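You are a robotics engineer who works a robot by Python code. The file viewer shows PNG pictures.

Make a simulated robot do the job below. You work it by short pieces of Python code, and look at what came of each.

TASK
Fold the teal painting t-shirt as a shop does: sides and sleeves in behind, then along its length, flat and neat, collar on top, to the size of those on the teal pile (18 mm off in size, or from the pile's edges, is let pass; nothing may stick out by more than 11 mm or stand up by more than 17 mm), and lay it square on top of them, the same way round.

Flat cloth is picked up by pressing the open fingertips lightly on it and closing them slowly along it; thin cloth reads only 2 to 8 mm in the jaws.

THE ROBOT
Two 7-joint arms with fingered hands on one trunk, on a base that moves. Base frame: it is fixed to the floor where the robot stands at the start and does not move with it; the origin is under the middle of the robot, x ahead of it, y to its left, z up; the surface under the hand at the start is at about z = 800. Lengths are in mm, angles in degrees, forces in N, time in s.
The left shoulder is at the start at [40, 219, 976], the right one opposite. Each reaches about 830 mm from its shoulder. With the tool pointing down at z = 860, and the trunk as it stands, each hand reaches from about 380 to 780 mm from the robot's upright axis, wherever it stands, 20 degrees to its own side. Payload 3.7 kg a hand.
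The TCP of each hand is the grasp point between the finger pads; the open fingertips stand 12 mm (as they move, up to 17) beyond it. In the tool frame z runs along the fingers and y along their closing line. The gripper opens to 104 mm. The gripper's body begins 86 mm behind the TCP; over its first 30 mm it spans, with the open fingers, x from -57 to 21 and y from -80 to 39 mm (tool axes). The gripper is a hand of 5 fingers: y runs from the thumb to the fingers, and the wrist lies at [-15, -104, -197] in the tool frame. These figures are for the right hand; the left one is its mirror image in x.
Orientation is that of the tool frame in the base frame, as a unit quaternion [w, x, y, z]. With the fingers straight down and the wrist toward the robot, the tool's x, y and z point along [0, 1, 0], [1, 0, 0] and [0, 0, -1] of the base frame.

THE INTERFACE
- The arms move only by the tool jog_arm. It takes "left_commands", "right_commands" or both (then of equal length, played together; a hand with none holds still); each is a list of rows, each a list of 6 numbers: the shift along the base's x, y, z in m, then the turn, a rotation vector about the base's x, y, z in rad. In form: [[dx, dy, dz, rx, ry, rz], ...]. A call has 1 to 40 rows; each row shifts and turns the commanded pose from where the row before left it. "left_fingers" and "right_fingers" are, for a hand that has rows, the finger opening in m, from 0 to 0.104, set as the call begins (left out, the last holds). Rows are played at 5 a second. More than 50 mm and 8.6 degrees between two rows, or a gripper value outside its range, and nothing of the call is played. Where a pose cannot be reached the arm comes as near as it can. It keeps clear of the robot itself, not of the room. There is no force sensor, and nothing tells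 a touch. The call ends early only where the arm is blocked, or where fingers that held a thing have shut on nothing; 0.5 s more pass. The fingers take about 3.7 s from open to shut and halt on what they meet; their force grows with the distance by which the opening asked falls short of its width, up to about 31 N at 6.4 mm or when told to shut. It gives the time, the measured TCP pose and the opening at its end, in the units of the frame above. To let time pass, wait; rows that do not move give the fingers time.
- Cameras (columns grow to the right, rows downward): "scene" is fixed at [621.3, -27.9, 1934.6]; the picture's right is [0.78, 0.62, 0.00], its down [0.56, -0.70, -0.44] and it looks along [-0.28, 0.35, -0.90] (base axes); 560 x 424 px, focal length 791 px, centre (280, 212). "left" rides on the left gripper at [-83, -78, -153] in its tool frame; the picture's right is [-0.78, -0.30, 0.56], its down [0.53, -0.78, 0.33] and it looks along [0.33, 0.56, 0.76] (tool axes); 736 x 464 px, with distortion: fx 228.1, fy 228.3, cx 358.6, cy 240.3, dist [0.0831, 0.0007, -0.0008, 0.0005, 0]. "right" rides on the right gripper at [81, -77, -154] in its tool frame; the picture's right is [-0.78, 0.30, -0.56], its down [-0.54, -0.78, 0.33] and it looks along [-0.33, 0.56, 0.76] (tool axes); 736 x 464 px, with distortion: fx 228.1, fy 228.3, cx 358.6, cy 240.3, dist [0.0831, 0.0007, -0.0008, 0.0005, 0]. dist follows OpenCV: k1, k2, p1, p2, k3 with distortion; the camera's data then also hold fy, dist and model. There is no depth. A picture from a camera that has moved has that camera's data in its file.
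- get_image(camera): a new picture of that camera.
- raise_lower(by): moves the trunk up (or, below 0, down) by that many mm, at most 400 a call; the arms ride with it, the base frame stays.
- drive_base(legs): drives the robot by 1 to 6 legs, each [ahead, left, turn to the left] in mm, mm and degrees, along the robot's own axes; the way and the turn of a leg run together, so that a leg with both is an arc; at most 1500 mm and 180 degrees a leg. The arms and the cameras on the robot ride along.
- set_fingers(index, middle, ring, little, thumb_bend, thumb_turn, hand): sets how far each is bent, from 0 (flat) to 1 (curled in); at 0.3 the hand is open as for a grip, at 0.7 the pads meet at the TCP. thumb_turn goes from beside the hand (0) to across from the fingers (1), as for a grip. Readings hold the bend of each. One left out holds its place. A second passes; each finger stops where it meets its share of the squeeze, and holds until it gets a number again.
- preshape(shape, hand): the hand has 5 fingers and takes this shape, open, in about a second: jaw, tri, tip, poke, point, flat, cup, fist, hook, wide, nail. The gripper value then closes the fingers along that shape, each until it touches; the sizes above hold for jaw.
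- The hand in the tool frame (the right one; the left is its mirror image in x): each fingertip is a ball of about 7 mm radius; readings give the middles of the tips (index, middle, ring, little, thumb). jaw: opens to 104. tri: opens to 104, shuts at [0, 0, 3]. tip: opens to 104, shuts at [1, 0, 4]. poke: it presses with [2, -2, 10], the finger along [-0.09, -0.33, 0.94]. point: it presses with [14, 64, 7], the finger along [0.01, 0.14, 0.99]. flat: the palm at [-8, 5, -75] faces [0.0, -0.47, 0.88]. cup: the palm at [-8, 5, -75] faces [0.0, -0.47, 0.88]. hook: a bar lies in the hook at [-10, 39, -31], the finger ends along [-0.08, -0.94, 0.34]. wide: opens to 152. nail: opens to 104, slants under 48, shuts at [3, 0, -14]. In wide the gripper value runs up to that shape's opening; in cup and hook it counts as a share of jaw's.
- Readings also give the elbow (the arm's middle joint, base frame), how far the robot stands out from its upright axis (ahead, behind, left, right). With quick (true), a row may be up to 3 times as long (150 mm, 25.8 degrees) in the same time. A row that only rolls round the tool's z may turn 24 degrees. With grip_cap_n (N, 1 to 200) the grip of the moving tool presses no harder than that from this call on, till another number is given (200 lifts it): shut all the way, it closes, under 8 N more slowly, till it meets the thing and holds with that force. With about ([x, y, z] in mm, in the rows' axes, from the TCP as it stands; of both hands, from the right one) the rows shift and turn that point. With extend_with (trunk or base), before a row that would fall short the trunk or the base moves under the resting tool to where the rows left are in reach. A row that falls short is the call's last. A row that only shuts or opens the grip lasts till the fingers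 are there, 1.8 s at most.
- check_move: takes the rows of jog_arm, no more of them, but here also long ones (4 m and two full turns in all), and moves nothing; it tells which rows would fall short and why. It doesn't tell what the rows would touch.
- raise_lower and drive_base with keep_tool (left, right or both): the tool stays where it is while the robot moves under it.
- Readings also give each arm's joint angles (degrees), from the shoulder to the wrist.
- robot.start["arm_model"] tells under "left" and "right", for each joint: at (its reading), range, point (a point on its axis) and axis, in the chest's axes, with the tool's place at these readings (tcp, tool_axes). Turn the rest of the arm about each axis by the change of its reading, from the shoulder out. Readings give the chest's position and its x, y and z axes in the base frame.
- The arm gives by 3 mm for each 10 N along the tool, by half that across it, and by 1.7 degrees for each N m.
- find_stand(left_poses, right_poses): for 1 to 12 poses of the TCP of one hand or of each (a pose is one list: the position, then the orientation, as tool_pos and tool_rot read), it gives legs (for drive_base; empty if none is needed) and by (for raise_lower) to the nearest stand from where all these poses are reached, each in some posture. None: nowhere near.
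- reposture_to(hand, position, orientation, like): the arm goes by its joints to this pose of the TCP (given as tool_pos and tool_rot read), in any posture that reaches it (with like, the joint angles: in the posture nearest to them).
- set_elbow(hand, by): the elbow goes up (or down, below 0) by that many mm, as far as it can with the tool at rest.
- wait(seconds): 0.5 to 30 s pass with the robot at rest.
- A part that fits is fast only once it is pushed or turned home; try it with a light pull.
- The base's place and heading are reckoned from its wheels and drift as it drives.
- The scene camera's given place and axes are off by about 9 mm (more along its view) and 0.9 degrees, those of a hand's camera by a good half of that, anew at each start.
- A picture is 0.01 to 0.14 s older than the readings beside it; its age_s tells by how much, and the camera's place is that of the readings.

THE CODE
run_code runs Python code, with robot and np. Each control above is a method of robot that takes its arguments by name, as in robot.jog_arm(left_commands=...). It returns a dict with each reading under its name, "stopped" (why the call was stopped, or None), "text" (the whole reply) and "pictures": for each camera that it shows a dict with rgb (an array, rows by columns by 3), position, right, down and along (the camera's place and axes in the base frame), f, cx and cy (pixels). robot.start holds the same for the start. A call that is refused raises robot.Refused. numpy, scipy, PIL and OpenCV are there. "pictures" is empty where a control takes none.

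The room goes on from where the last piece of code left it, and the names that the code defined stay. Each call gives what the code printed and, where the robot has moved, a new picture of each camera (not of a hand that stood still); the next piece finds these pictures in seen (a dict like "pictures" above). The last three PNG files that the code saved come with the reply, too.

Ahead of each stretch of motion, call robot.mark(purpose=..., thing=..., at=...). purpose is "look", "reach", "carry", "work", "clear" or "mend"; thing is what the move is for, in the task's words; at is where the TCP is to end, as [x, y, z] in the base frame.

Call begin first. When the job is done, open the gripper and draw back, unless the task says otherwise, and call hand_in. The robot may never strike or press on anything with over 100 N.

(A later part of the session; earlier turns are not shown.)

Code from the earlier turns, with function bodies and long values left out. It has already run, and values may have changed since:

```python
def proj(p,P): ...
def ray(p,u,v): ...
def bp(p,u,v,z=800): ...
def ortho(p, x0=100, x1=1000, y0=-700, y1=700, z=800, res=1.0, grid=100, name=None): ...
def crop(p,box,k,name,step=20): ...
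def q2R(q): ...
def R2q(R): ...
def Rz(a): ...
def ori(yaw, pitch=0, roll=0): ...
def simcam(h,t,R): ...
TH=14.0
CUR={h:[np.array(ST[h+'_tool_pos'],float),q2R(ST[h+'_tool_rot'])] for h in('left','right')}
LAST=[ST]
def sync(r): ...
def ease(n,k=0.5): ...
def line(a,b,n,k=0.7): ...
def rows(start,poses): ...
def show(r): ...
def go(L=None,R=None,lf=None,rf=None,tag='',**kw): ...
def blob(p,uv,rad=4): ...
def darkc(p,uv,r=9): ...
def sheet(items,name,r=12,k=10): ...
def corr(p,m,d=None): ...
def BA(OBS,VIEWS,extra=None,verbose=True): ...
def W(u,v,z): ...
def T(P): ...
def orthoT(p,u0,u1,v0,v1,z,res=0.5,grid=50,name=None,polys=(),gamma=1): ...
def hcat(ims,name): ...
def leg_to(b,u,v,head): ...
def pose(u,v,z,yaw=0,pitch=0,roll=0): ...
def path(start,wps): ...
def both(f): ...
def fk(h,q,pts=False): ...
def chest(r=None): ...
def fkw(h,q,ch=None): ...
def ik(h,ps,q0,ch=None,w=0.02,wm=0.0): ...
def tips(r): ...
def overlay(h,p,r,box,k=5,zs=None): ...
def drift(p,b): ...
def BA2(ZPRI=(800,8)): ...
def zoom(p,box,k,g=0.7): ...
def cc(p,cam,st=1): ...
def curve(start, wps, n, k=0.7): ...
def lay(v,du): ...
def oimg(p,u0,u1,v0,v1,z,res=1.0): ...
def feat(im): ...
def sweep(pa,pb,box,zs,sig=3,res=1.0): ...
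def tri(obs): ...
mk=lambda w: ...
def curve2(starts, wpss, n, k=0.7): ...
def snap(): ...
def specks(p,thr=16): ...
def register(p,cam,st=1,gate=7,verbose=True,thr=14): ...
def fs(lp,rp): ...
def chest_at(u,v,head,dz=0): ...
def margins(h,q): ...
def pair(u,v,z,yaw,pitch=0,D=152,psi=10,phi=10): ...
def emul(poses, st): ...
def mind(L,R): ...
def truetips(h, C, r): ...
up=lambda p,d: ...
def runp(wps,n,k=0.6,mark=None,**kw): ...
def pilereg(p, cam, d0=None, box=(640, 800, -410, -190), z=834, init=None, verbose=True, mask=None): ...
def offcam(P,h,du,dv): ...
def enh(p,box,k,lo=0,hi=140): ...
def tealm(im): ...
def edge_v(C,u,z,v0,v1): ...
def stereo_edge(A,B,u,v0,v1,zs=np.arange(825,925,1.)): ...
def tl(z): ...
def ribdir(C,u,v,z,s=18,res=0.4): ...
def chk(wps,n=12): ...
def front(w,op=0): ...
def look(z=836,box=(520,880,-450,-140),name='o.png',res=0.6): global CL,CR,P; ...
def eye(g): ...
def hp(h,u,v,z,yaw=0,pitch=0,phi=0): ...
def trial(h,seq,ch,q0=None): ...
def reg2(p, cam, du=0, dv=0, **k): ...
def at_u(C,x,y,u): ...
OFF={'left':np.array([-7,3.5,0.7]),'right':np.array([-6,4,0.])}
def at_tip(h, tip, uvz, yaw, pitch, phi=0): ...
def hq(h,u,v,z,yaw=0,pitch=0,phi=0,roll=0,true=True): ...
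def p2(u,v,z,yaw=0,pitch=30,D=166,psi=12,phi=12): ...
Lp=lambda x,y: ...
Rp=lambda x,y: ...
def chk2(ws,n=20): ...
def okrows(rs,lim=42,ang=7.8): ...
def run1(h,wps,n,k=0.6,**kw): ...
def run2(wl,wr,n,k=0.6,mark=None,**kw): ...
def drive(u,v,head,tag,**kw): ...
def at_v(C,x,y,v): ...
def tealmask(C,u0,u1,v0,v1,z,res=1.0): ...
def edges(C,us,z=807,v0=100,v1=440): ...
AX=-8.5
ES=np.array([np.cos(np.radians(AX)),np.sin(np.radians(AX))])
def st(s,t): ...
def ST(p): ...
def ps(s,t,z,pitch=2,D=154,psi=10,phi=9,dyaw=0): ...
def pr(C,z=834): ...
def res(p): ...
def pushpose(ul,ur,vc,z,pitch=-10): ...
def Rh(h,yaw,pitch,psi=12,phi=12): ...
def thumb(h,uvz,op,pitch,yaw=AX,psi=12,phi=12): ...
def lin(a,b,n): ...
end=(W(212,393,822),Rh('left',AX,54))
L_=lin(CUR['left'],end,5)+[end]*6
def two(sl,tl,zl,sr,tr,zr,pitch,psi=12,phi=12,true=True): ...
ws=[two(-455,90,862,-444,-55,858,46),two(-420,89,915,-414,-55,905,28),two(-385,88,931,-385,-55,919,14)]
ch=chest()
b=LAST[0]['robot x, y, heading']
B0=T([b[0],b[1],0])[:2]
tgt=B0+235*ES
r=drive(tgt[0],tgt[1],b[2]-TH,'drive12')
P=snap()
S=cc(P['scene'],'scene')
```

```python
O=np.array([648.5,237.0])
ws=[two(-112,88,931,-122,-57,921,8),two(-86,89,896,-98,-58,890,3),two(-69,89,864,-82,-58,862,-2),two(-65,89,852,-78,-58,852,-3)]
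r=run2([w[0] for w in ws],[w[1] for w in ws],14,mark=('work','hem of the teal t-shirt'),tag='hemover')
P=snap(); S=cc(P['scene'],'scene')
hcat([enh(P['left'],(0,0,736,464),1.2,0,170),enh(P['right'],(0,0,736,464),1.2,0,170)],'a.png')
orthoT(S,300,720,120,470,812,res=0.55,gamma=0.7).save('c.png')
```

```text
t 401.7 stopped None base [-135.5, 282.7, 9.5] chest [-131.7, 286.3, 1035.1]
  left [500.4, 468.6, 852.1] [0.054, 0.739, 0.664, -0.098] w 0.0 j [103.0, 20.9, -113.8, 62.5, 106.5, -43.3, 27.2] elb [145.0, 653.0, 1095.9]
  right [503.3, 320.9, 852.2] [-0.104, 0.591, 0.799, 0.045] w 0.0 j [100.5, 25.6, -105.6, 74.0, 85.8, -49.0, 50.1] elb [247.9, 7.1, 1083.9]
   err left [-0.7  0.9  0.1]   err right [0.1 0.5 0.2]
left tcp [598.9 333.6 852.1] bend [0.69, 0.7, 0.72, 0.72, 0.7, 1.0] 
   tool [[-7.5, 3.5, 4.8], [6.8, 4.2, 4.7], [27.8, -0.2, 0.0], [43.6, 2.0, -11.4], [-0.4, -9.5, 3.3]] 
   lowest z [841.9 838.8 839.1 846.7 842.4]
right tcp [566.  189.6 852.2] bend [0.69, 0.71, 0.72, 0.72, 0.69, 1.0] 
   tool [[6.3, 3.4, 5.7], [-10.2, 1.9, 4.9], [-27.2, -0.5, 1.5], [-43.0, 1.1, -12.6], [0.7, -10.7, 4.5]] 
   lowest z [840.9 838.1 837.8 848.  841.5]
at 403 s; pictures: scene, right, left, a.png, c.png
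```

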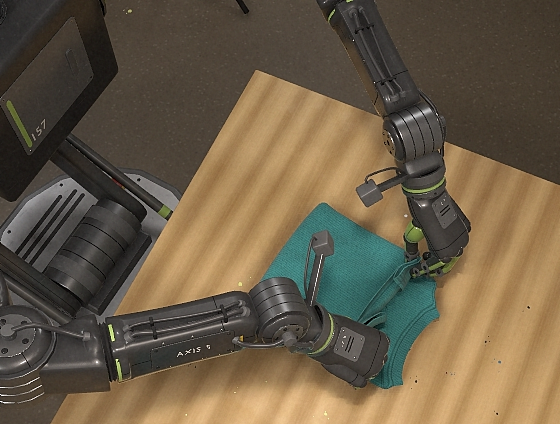

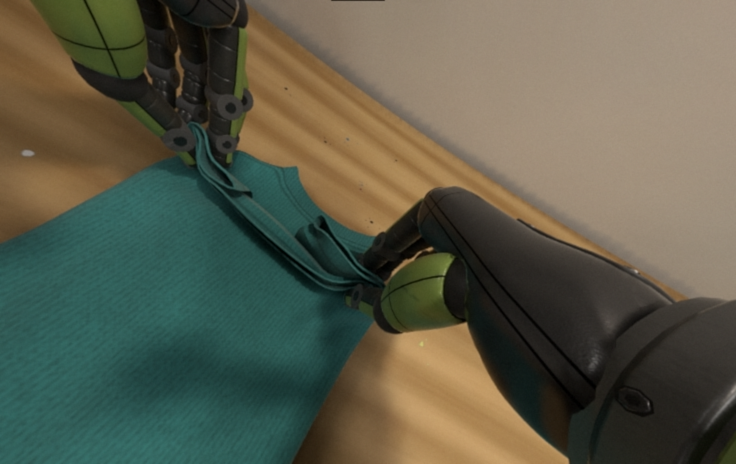

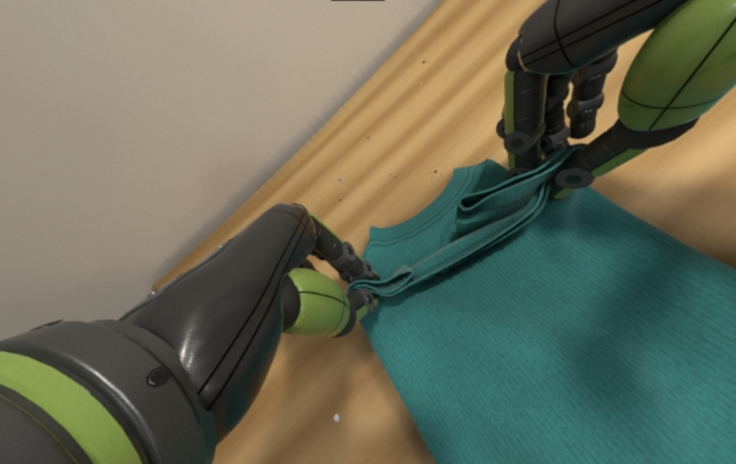

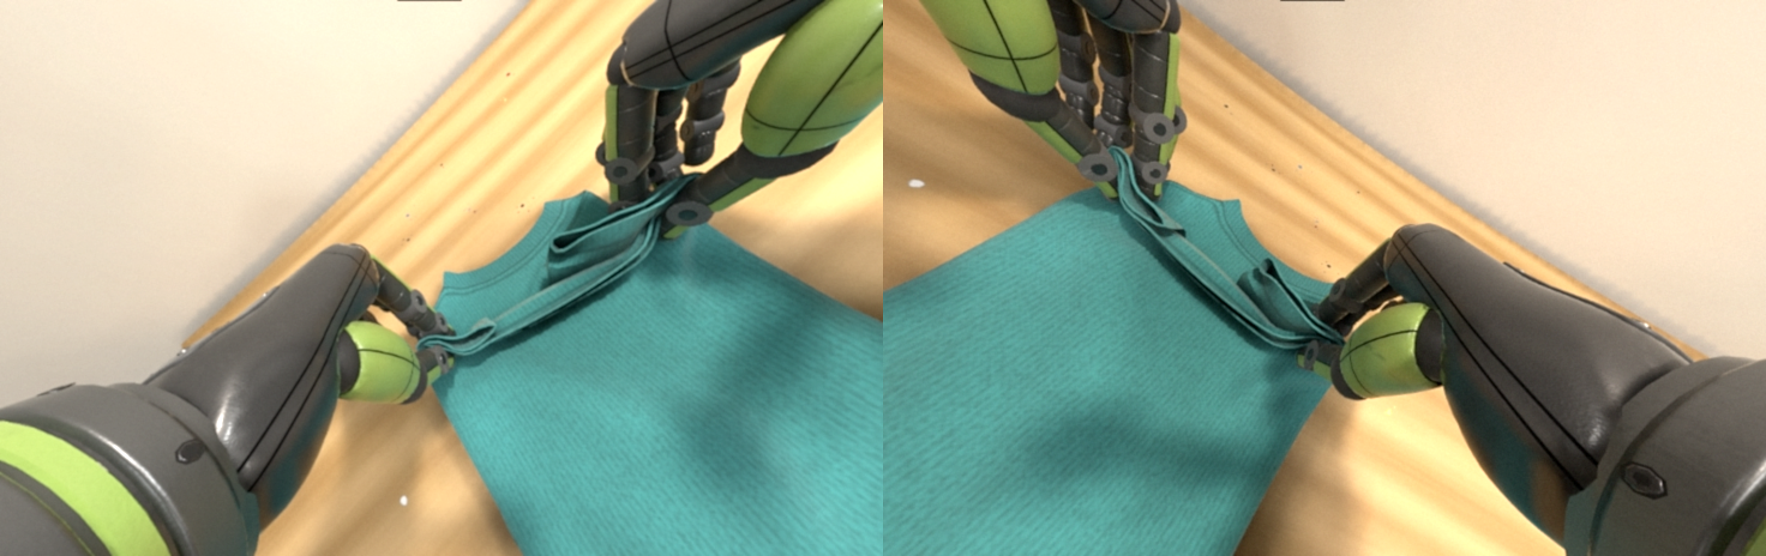

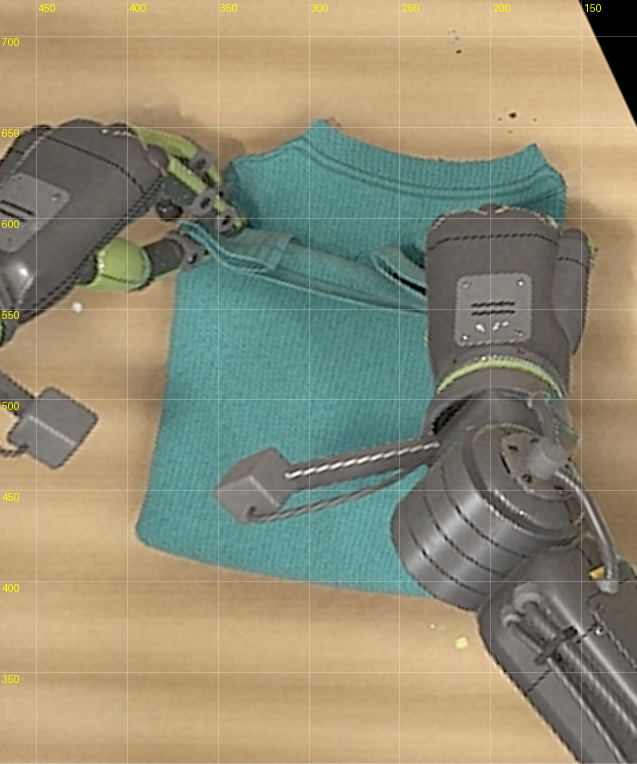

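```python
ws=[two(-58,89,843,-70,-59,843,-4,13,11),two(-56,89,833,-67,-59,833,-4,13,10)]
r=run2([w[0] for w in ws],[w[1] for w in ws],5,mark=('work','hem of the teal t-shirt'),tag='hemdown')
w=two(-41,89,831,-42,-60,831,-4,13,9)
robot.mark(purpose='clear',thing='hem of the teal t-shirt',at=w[1][0].round().tolist())
r=go(lin(CUR['left'],w[0],6)+[w[0]]*2,lin(CUR['right'],w[1],6)+[w[1]]*2,lf=40,rf=40,tag='hemrel'); tips(r)
P=snap(); S=cc(P['scene'],'scene')
hcat([enh(P['left'],(230,80,640,400),2.2,0,170),enh(P['right'],(96,80,506,400),2.2,0,170)],'a.png')
orthoT(S,300,720,120,470,812,res=0.55,gamma=0.7).save('c.png')
```

```text
t 404.6 stopped None base [-135.5, 282.7, 9.5] chest [-131.5, 286.2, 1034.5]
  left [509.5, 469.2, 832.8] [0.039, 0.745, 0.659, -0.096] w 0.0 j [100.9, 17.8, -114.9, 57.0, 109.3, -43.5, 22.5] elb [154.0, 637.9, 1084.9]
  right [514.3, 320.9, 832.9] [-0.098, 0.585, 0.804, 0.03] w 0.0 j [98.0, 23.2, -105.3, 68.8, 86.7, -49.1, 45.5] elb [252.1, 20.0, 1071.9]
   err left [-0.6  0.6 -0.2]   err right [ 0.   0.4 -0.1]
left tcp [607.9 332.  832.8] bend [0.69, 0.7, 0.72, 0.72, 0.7, 1.0] 
   tool [[-7.5, 3.5, 4.8], [6.8, 4.4, 5.6], [27.8, -0.2, 0.0], [43.6, 2.0, -11.4], [-0.4, -9.5, 3.3]] 
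   lowest z [822.3 818.7 820.4 828.3 823.3]
right tcp [576.7 186.9 832.9] bend [0.69, 0.71, 0.72, 0.72, 0.69, 1.0] 
   tool [[6.3, 3.4, 5.7], [-10.2, 1.9, 4.9], [-27.2, -0.5, 1.5], [-43.0, 1.1, -12.6], [0.7, -10.7, 4.5]] 
   lowest z [821.3 819.  819.2 829.9 822.3]
t 406.7 stopped None base [-135.5, 282.7, 9.5] chest [-131.2, 286.3, 1034.5]
  left [524.1, 470.2, 831.6] [0.03, 0.747, 0.659, -0.088] w 40.7 j [99.2, 14.6, -113.5, 50.1, 110.0, -45.6, 18.6] elb [161.8, 622.2, 1076.9]
  right [539.4, 322.0, 831.1] [-0.093, 0.585, 0.805, 0.023] w 41.4 j [96.0, 19.2, -103.3, 58.9, 89.7, -50.5, 37.8] elb [256.2, 42.1, 1062.0]
   err left [-0.9  0.1  0.6]   err right [0.2 0.1 0.1]
left tcp [622.3 329.4 831.6] bend [0.55, 0.54, 0.55, 0.55, 0.55, 1.0] 
   tool [[-5.5, 27.0, 3.6], [10.1, 28.7, 4.3], [27.6, 27.7, -0.4], [43.1, 29.7, -11.4], [-0.3, -28.3, 2.7]] 
   lowest z [820.1 816.6 818.3 826.3 824. ]
right tcp [601.3 181.9 831.1] bend [0.54, 0.54, 0.55, 0.55, 0.54, 1.0] 
   tool [[6.4, 26.6, 3.0], [-11.2, 27.8, 4.2], [-28.2, 28.1, 0.1], [-42.6, 28.4, -12.4], [0.4, -28.3, 2.2]] 
   lowest z [820.4 816.  817.  826.7 824. ]
at 410 s; pictures: scene, right, left, a.png, c.png
```

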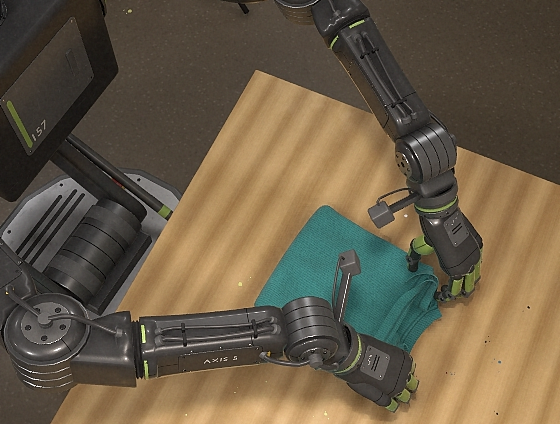

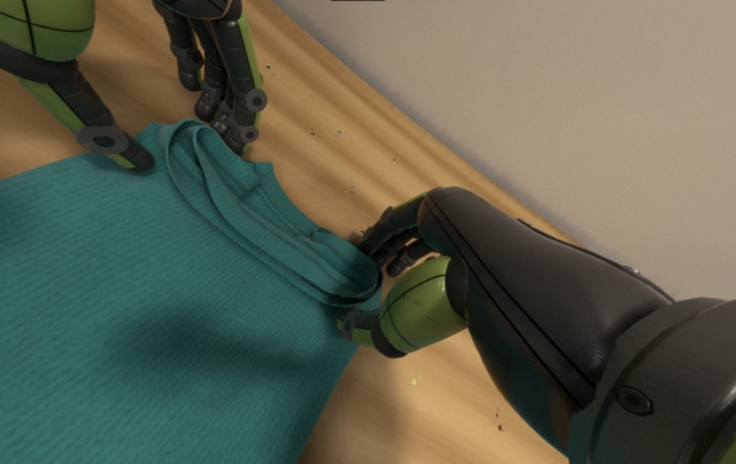

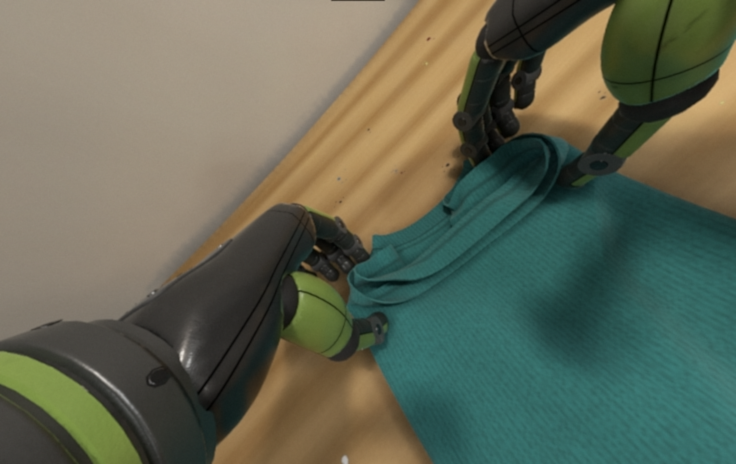

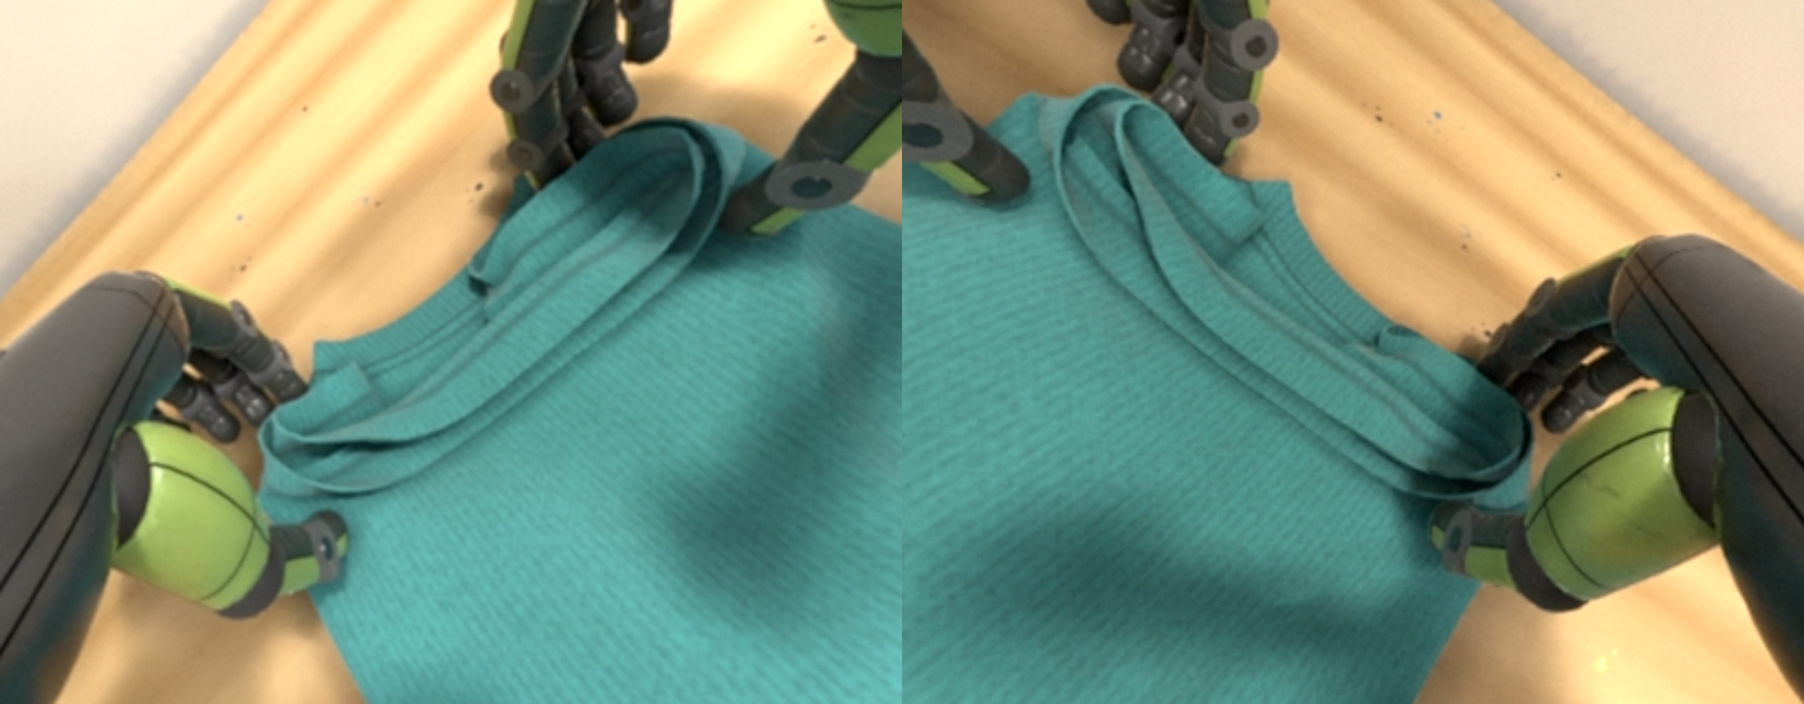

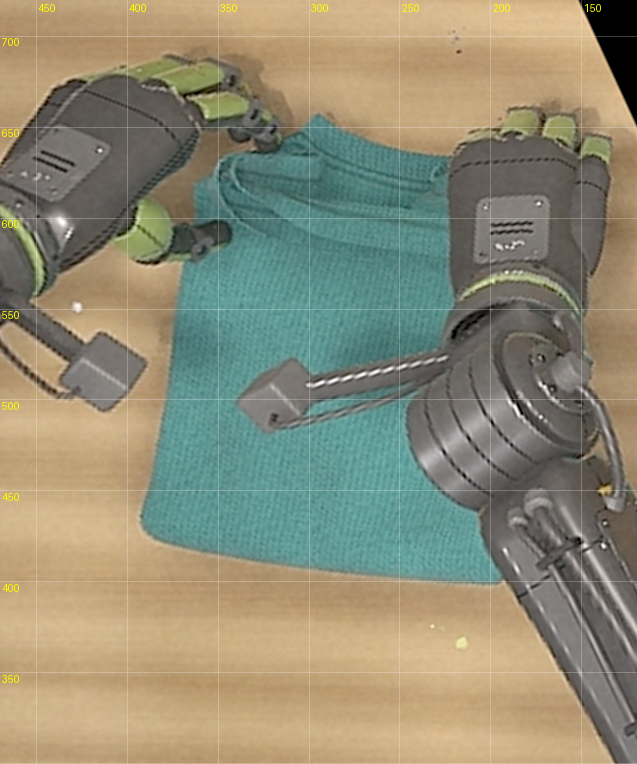

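```python
ws=[two(-46,86,827,-44,-60,827,-4,13,9),two(-46,86,818,-44,-60,818,-4,13,9)]
r=run2([w[0] for w in ws],[w[1] for w in ws],5,mark=('reach','shoulders of the teal t-shirt'),tag='touch5')
P=snap()
hcat([enh(P['left'],(230,80,640,400),2.2,0,170),enh(P['right'],(96,80,506,400),2.2,0,170)],'a.png')
```

```text
t 411.7 stopped None base [-135.5, 282.7, 9.5] chest [-131.8, 286.1, 1034.6]
  left [520.0, 467.7, 819.7] [0.03, 0.746, 0.659, -0.087] w 41.0 j [98.5, 15.1, -114.1, 52.0, 108.6, -44.0, 20.4] elb [161.9, 623.9, 1073.0]
  right [537.8, 321.6, 819.8] [-0.093, 0.586, 0.805, 0.023] w 40.7 j [94.9, 19.4, -103.5, 59.3, 88.6, -49.4, 38.7] elb [257.0, 42.0, 1057.0]
   err left [-0.3  1.1  1.7]   err right [ 0.6 -0.1  1.8]
left tcp [617.7 328.  819.7] bend [0.55, 0.54, 0.55, 0.55, 0.55, 1.0] 
   tool [[-5.5, 27.0, 3.6], [10.1, 28.7, 4.3], [27.6, 27.7, -0.4], [43.1, 29.7, -11.4], [-0.3, -28.3, 2.7]] 
   lowest z [808.2 804.8 806.5 814.5 812.1]
right tcp [599.6 181.9 819.8] bend [0.54, 0.54, 0.55, 0.55, 0.54, 1.0] 
   tool [[6.4, 26.6, 3.0], [-10.9, 27.4, 4.4], [-28.2, 28.1, 0.1], [-42.6, 28.4, -12.4], [0.9, -28.4, 2.3]] 
   lowest z [809.1 804.6 805.7 815.4 812.7]
at 412 s; pictures: scene, right, left, a.png
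```

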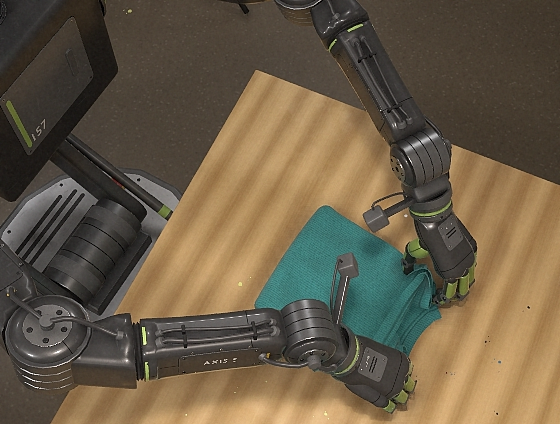

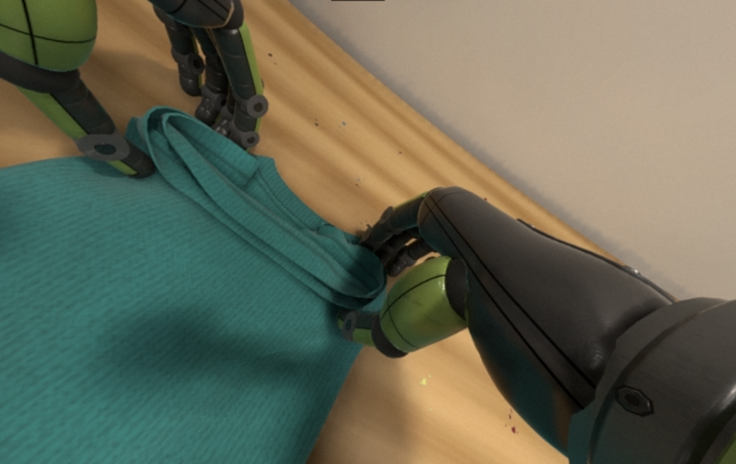

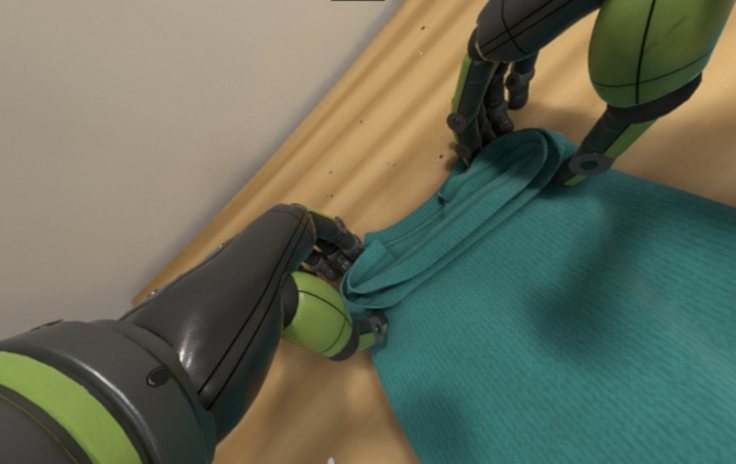

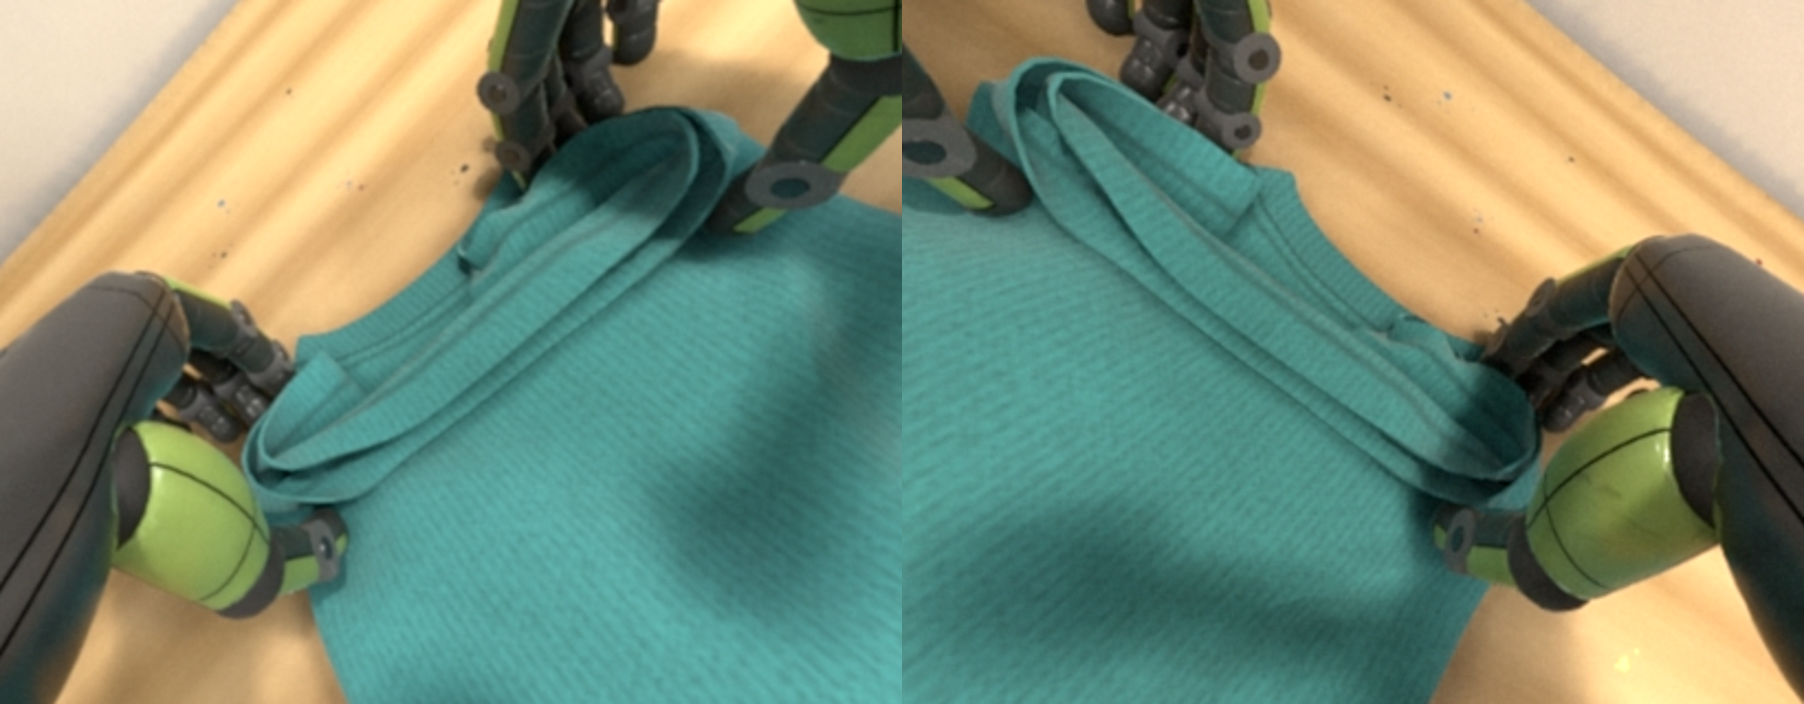

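```python
w=two(-54,86,818.5,-52,-60,818.5,-4,13,9)
robot.mark(purpose='reach',thing='shoulders of the teal t-shirt',at=w[1][0].round().tolist())
r=go(lin(CUR['left'],w[0],6)+[w[0]]*6,lin(CUR['right'],w[1],6)+[w[1]]*6,lf=0,rf=0,tag='close5'); tips(r)
P=snap(); S=cc(P['scene'],'scene')
hcat([enh(P['left'],(280,100,640,360),2.5,0,170),enh(P['right'],(96,80,456,340),2.5,0,170)],'a.png')
orthoT(S,300,720,120,470,812,res=0.55,gamma=0.7).save('c.png')
```

```text
t 414.9 stopped None base [-135.5, 282.7, 9.5] chest [-132.3, 286.0, 1035.6]
  left [511.6, 466.4, 820.9] [0.031, 0.747, 0.659, -0.087] w 0.0 j [99.5, 16.6, -115.0, 55.9, 107.1, -43.0, 23.2] elb [158.2, 632.1, 1079.0]
  right [529.8, 321.6, 821.3] [-0.089, 0.584, 0.807, 0.024] w 0.0 j [96.4, 20.4, -106.0, 62.8, 88.2, -48.2, 41.5] elb [255.1, 36.0, 1065.0]
   err left [-0.7  0.6  2.4]   err right [0.5 0.7 2.8]
left tcp [609.2 328.8 820.9] bend [0.69, 0.7, 0.72, 0.72, 0.7, 1.0] 
   tool [[-5.9, 5.2, 4.6], [5.4, 5.9, 4.1], [27.8, -0.6, -0.9], [43.4, 0.8, -12.5], [-1.2, -9.0, 3.7]] 
   lowest z [810.  808.5 810.1 818.7 811.1]
right tcp [591.9 183.9 821.3] bend [0.67, 0.7, 0.72, 0.72, 0.67, 1.0] 
   tool [[6.3, 4.9, 6.0], [-12.1, 4.6, 5.6], [-27.4, -0.8, -0.2], [-43.1, 0.3, -12.5], [0.7, -12.3, 2.6]] 
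   lowest z [809.2 806.4 809.8 819.2 812.7]
at 417 s; pictures: scene, right, left, a.png, c.png
```

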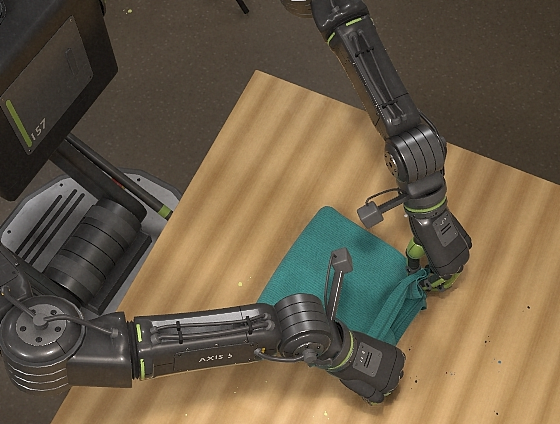

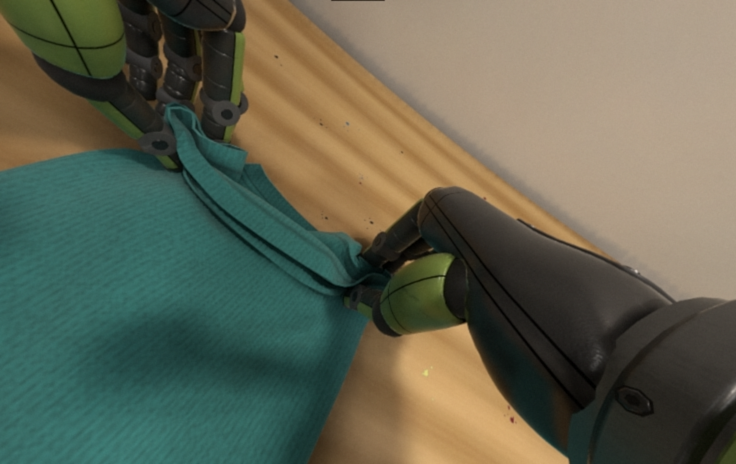

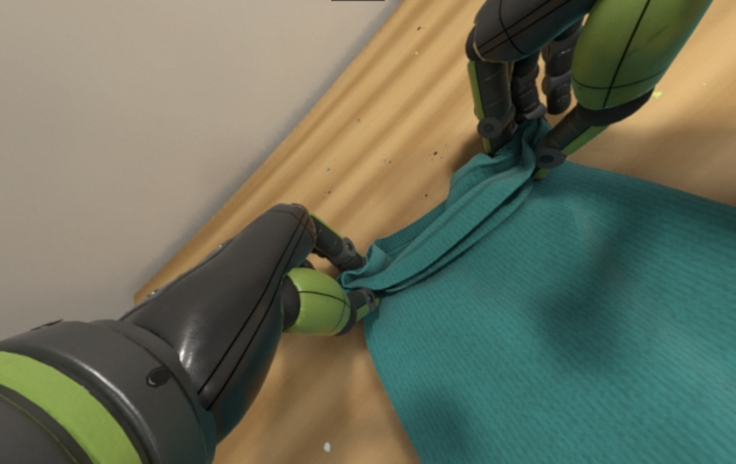

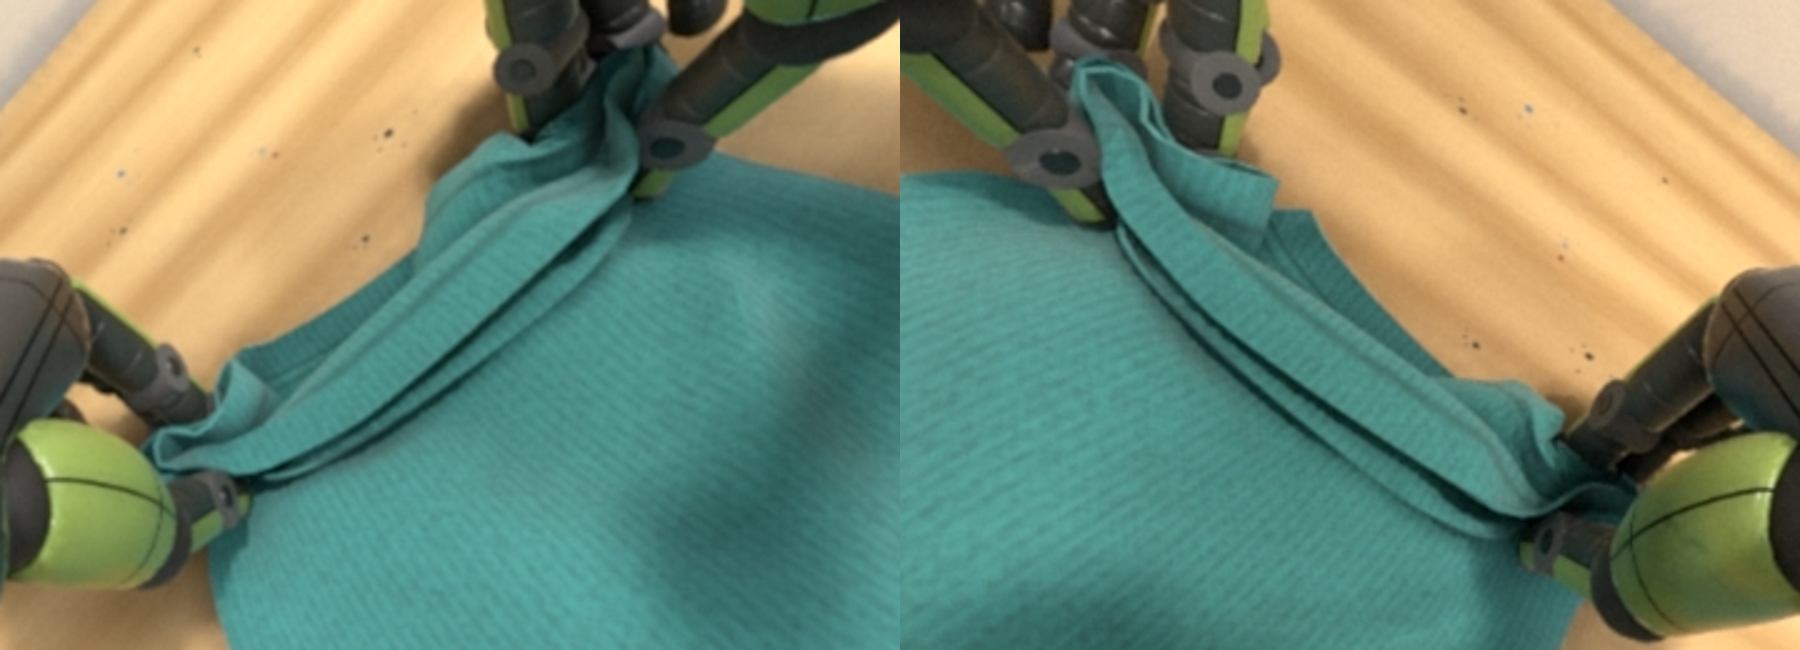

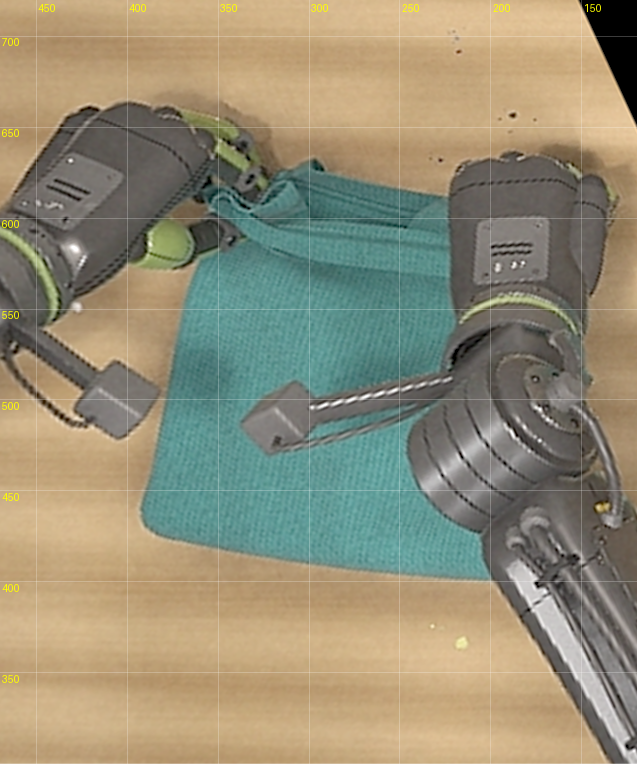

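```python
ws=[two(-55,86,840,-53,-60,840,-4,13,9),two(-72,87,885,-70,-60,885,-6,13,9)]
r=run2([w[0] for w in ws],[w[1] for w in ws],9,mark=('work','teal t-shirt'),tag='lift5')
P=snap(); S=cc(P['scene'],'scene')
hcat([enh(P['left'],(280,100,640,360),2.5,0,170),enh(P['right'],(96,80,456,340),2.5,0,170)],'a.png')
enh(P['scene'],(240,170,480,410),4,0,200).save('c.png')
```

```text
t 419.0 stopped None base [-135.5, 282.7, 9.5] chest [-131.7, 286.2, 1034.0]
  left [494.1, 466.4, 886.1] [0.021, 0.745, 0.659, -0.101] w 0.0 j [107.1, 18.7, -114.0, 59.9, 110.5, -50.4, 24.3] elb [145.1, 641.0, 1116.8]
  right [511.8, 319.3, 885.5] [-0.1, 0.584, 0.805, 0.011] w 0.0 j [102.3, 22.2, -102.2, 66.2, 91.6, -57.1, 41.2] elb [249.1, 25.0, 1094.9]
   err left [-0.2  1.3  1.1]   err right [0.4 0.1 0.5]
left tcp [592.3 333.  886.1] bend [0.69, 0.7, 0.72, 0.72, 0.71, 1.0] 
   tool [[-7.9, 5.5, 4.3], [5.4, 5.9, 4.1], [27.8, -0.6, -0.9], [43.4, 0.8, -12.5], [-1.2, -9.0, 3.7]] 
   lowest z [875.7 873.5 875.1 883.5 876.6]
right tcp [573.8 186.  885.5] bend [0.67, 0.7, 0.72, 0.72, 0.68, 1.0] 
   tool [[6.3, 4.9, 6.0], [-12.4, 3.1, 6.2], [-27.4, -0.8, -0.2], [-43.1, 0.3, -12.5], [0.7, -12.3, 2.6]] 
   lowest z [873.2 870.  874.  883.2 877.3]
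at 419 s; pictures: scene, right, left, a.png, c.png
```

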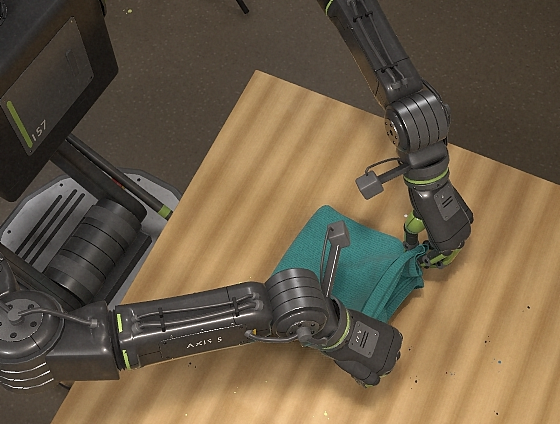

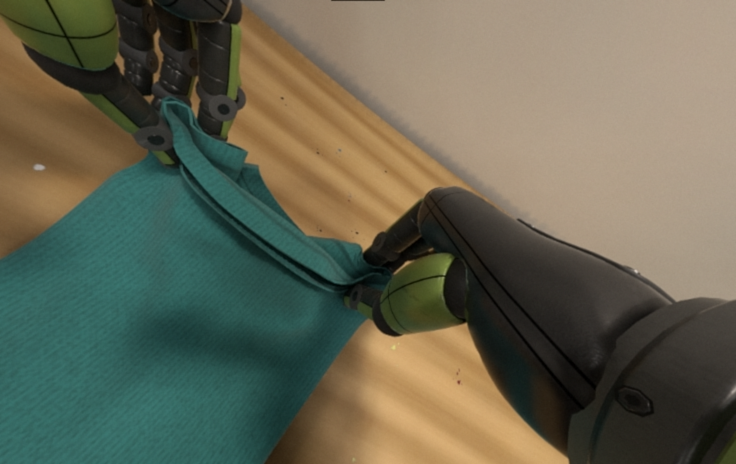

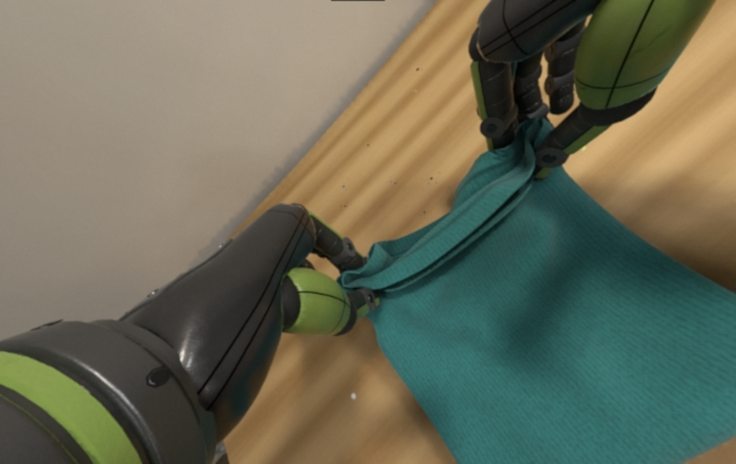

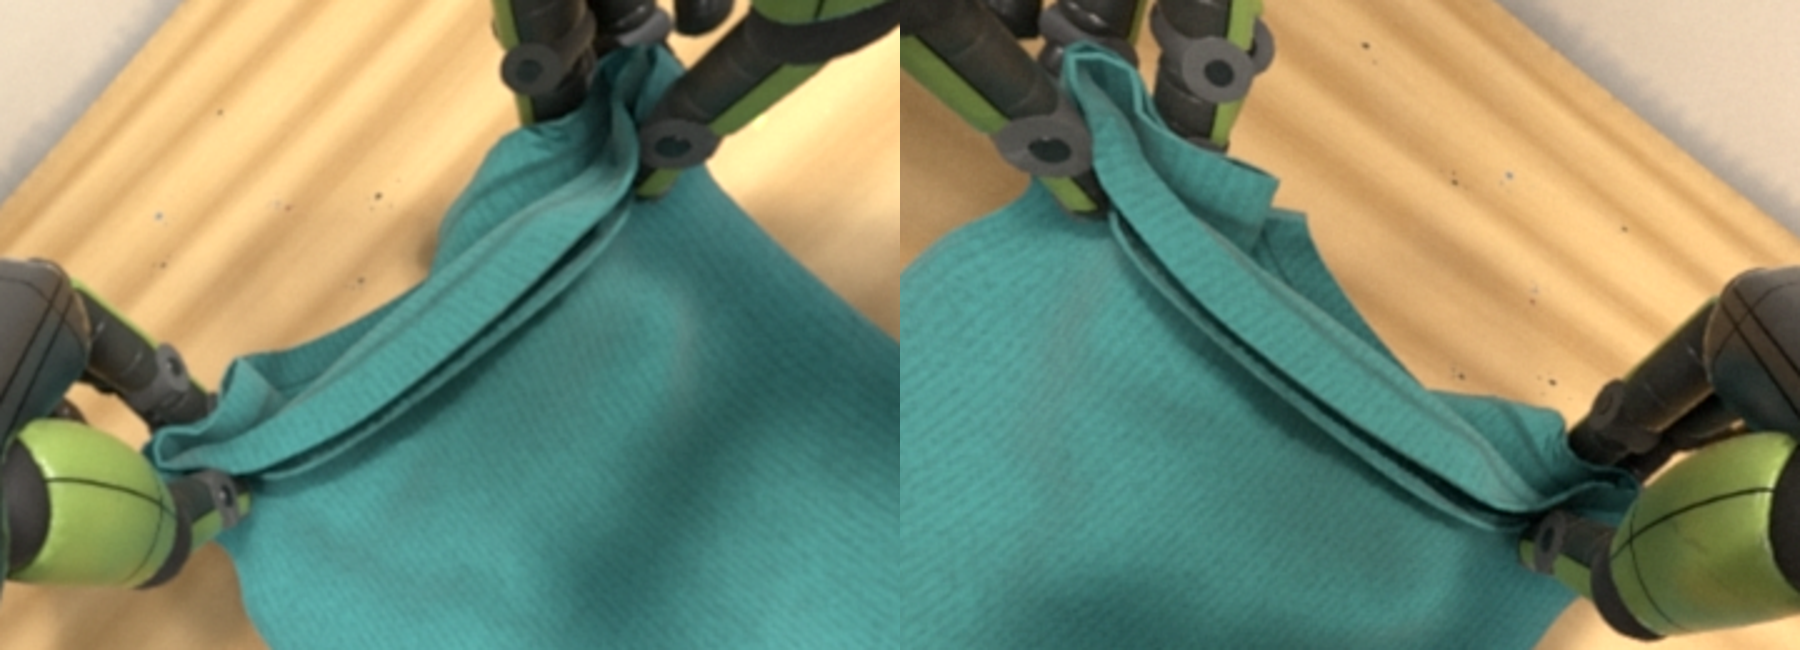

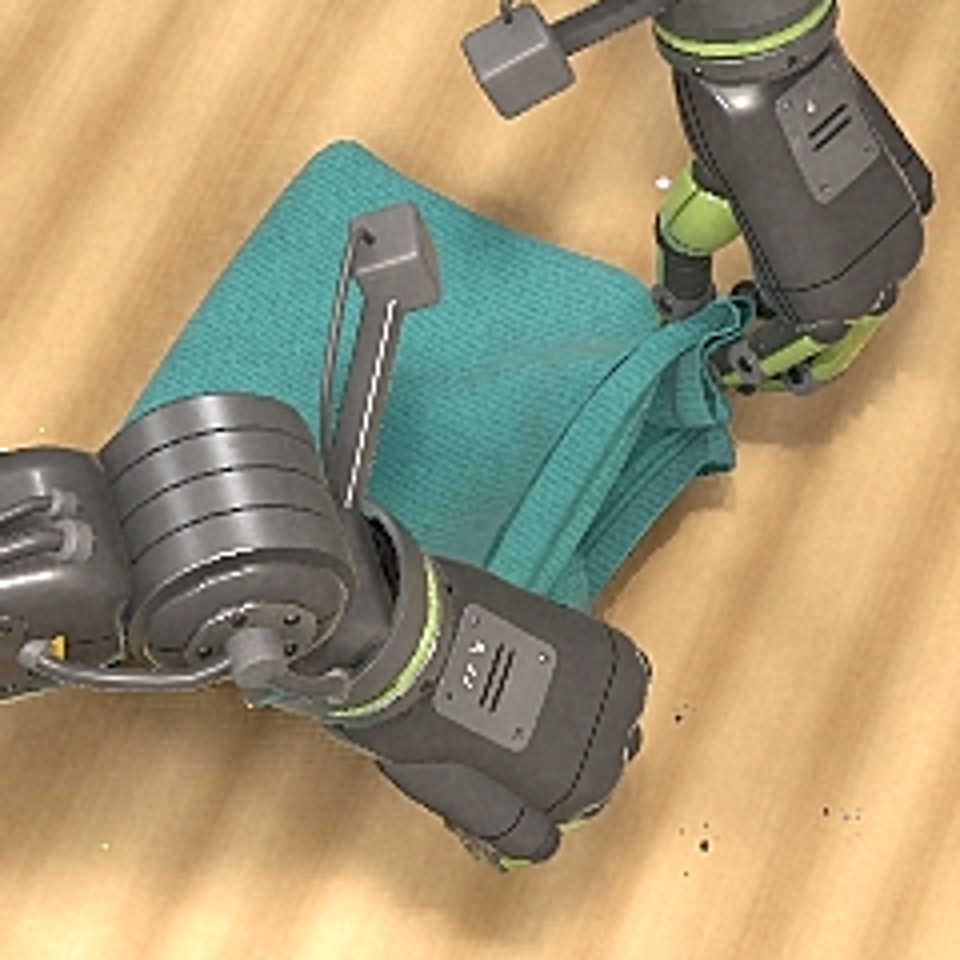

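```python
def pk(u,v,z,pitch,yaw=0,D=147,psi=13,phi=10,du=0,dz=0):
    out=pair(u,v,z,yaw,pitch,D=D,psi=psi,phi=phi)
    return [(p-W(*OFF[h])+W(s*du/2,0,s*dz/2),Rm) for (p,Rm),h,s in zip(out,('left','right'),(1,-1))]
ws=[pk(545,266,945,-2,-7),pk(490,274,992,6,-4),pk(432,280,1012,14,0)]
ch=chest()
for i,h in enumerate(('left','right')):
    q=trial(h,[w[i] for w in ws],ch)
    c2=chest_at(-295,280,0,60)
    trial(h,[w[i] for w in [ws[-1],pk(370,280,985,25),pk(290,280,925,38),pk(225,280,830,50)]],c2,q)
```

```text
left  err 0.0 q [ 117.   26. -116.   76.  106.  -49.   36.] min margin 31.0 elbow [ 272.  623. 1161.] wrist [ 481.  418. 1140.]
left  err 0.0 q [ 129.   34. -118.   98.   91.  -48.   58.] min margin 29.0 elbow [ 228.  666. 1201.] wrist [ 392.  424. 1173.]
left  err 0.0 q [ 137.   39. -116.  118.   75.  -54.   81.] min margin 26.0 elbow [ 195.  694. 1217.] wrist [ 300.  423. 1176.]
left  err 0.0 q [ 109.   15. -101.   47.   95.  -48.   24.] min margin 38.0 elbow [  43.  559. 1131.] wrist [ 300.  423. 1176.]
left  err 0.0 q [106.  31. -98.  85.  57. -45.  59.] min margin 49.0 elbow [  18.  646. 1109.] wrist [ 209.  423. 1120.]
left  err 0.0 q [ 90.  42. -93. 115.  16. -57.  83.] min margin 29.0 elbow [  -4.  696. 1036.] wrist [ 103.  423. 1020.]
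left  err 0.0 q [  70.   44. -100.  124.  -26.  -68.   97.] min margin 20.0 elbow [-27. 704. 951.] wrist [ 22. 423. 884.]
right  err 0.0 q [ 109.   28. -101.   79.   90.  -59.   48.] min margin 46.0 elbow [ 229.  -65. 1126.] wrist [ 447.  131. 1140.]
right  err 0.0 q [ 116.   35. -100.   97.   82.  -60.   57.] min margin 47.0 elbow [ 196.  -98. 1150.] wrist [ 373.  135. 1173.]
right  err 0.0 q [120.  42. -98. 114.  74. -59.  65.] min margin 30.0 elbow [ 167. -127. 1154.] wrist [ 301.  133. 1176.]
right  err 0.0 q [105.  15. -91.  47.  86. -52.  23.] min margin 38.0 elbow [  48.   -3. 1113.] wrist [ 300.  133. 1176.]
right  err 0.0 q [100.  32. -89.  85.  55. -50.  54.] min margin 55.0 elbow [  23.  -90. 1082.] wrist [ 210.  133. 1120.]
right  err 0.0 q [ 84.  42. -85. 114.  17. -58.  77.] min margin 30.0 elbow [  -7. -139. 1010.] wrist [ 103.  133. 1020.]
right  err 0.0 q [ 63.  45. -92. 124. -26. -65.  92.] min margin 20.0 elbow [ -41. -150.  927.] wrist [ 23. 133. 884.]
at 419 s; pictures: none, as the robot has not moved
```

```python
ws=[pk(548,266,942,-2,-7),pk(495,274,992,6,-4),pk(438,280,1014,14,0)]
r=run2([w[0] for w in ws],[w[1] for w in ws],15,mark=('work','teal t-shirt'),tag='hang5')
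P=snap(); S=cc(P['scene'],'scene')
hcat([enh(P['left'],(0,0,736,464),1.2,0,170),enh(P['right'],(0,0,736,464),1.2,0,170)],'a.png')
enh(P['scene'],(180,100,420,380),3.5,0,200).save('c.png')
```

```text
t 422.6 stopped None base [-135.5, 282.7, 9.5] chest [-133.3, 285.7, 1034.9]
  left [340.7, 448.1, 1014.8] [0.127, 0.702, 0.699, 0.041] w 0.0 j [141.8, 36.1, -123.1, 116.7, 77.6, -48.4, 81.2] elb [10.1, 707.9, 1237.7]
  right [378.6, 304.7, 1015.4] [0.012, 0.51, 0.85, 0.132] w 0.0 j [122.3, 41.3, -101.3, 111.9, 75.8, -56.5, 64.5] elb [186.1, -80.1, 1166.1]
   err left [-1.2  0.6  0.8]   err right [ 0.2 -0.4  1.4]
left tcp [ 439.   352.4 1014.8] bend [0.68, 0.69, 0.72, 0.72, 0.71, 1.0] 
   tool [[-7.9, 5.5, 4.3], [5.4, 5.9, 4.1], [27.8, -0.6, -0.9], [43.4, 0.8, -12.5], [-0.7, -7.2, 3.5]] 
   lowest z [1005.9 1004.6 1005.2 1014.8 1002.8]
right tcp [ 441.1  204.1 1015.4] bend [0.67, 0.7, 0.72, 0.72, 0.68, 1.0] 
   tool [[6.3, 4.9, 6.0], [-11.8, 4.6, 5.7], [-27.4, -0.8, -0.2], [-43.1, 0.3, -12.5], [0.7, -12.3, 2.6]] 
   lowest z [1004.5 1002.6 1005.3 1015.6 1003.1]
at 424 s; pictures: scene, right, left, a.png, c.png
```

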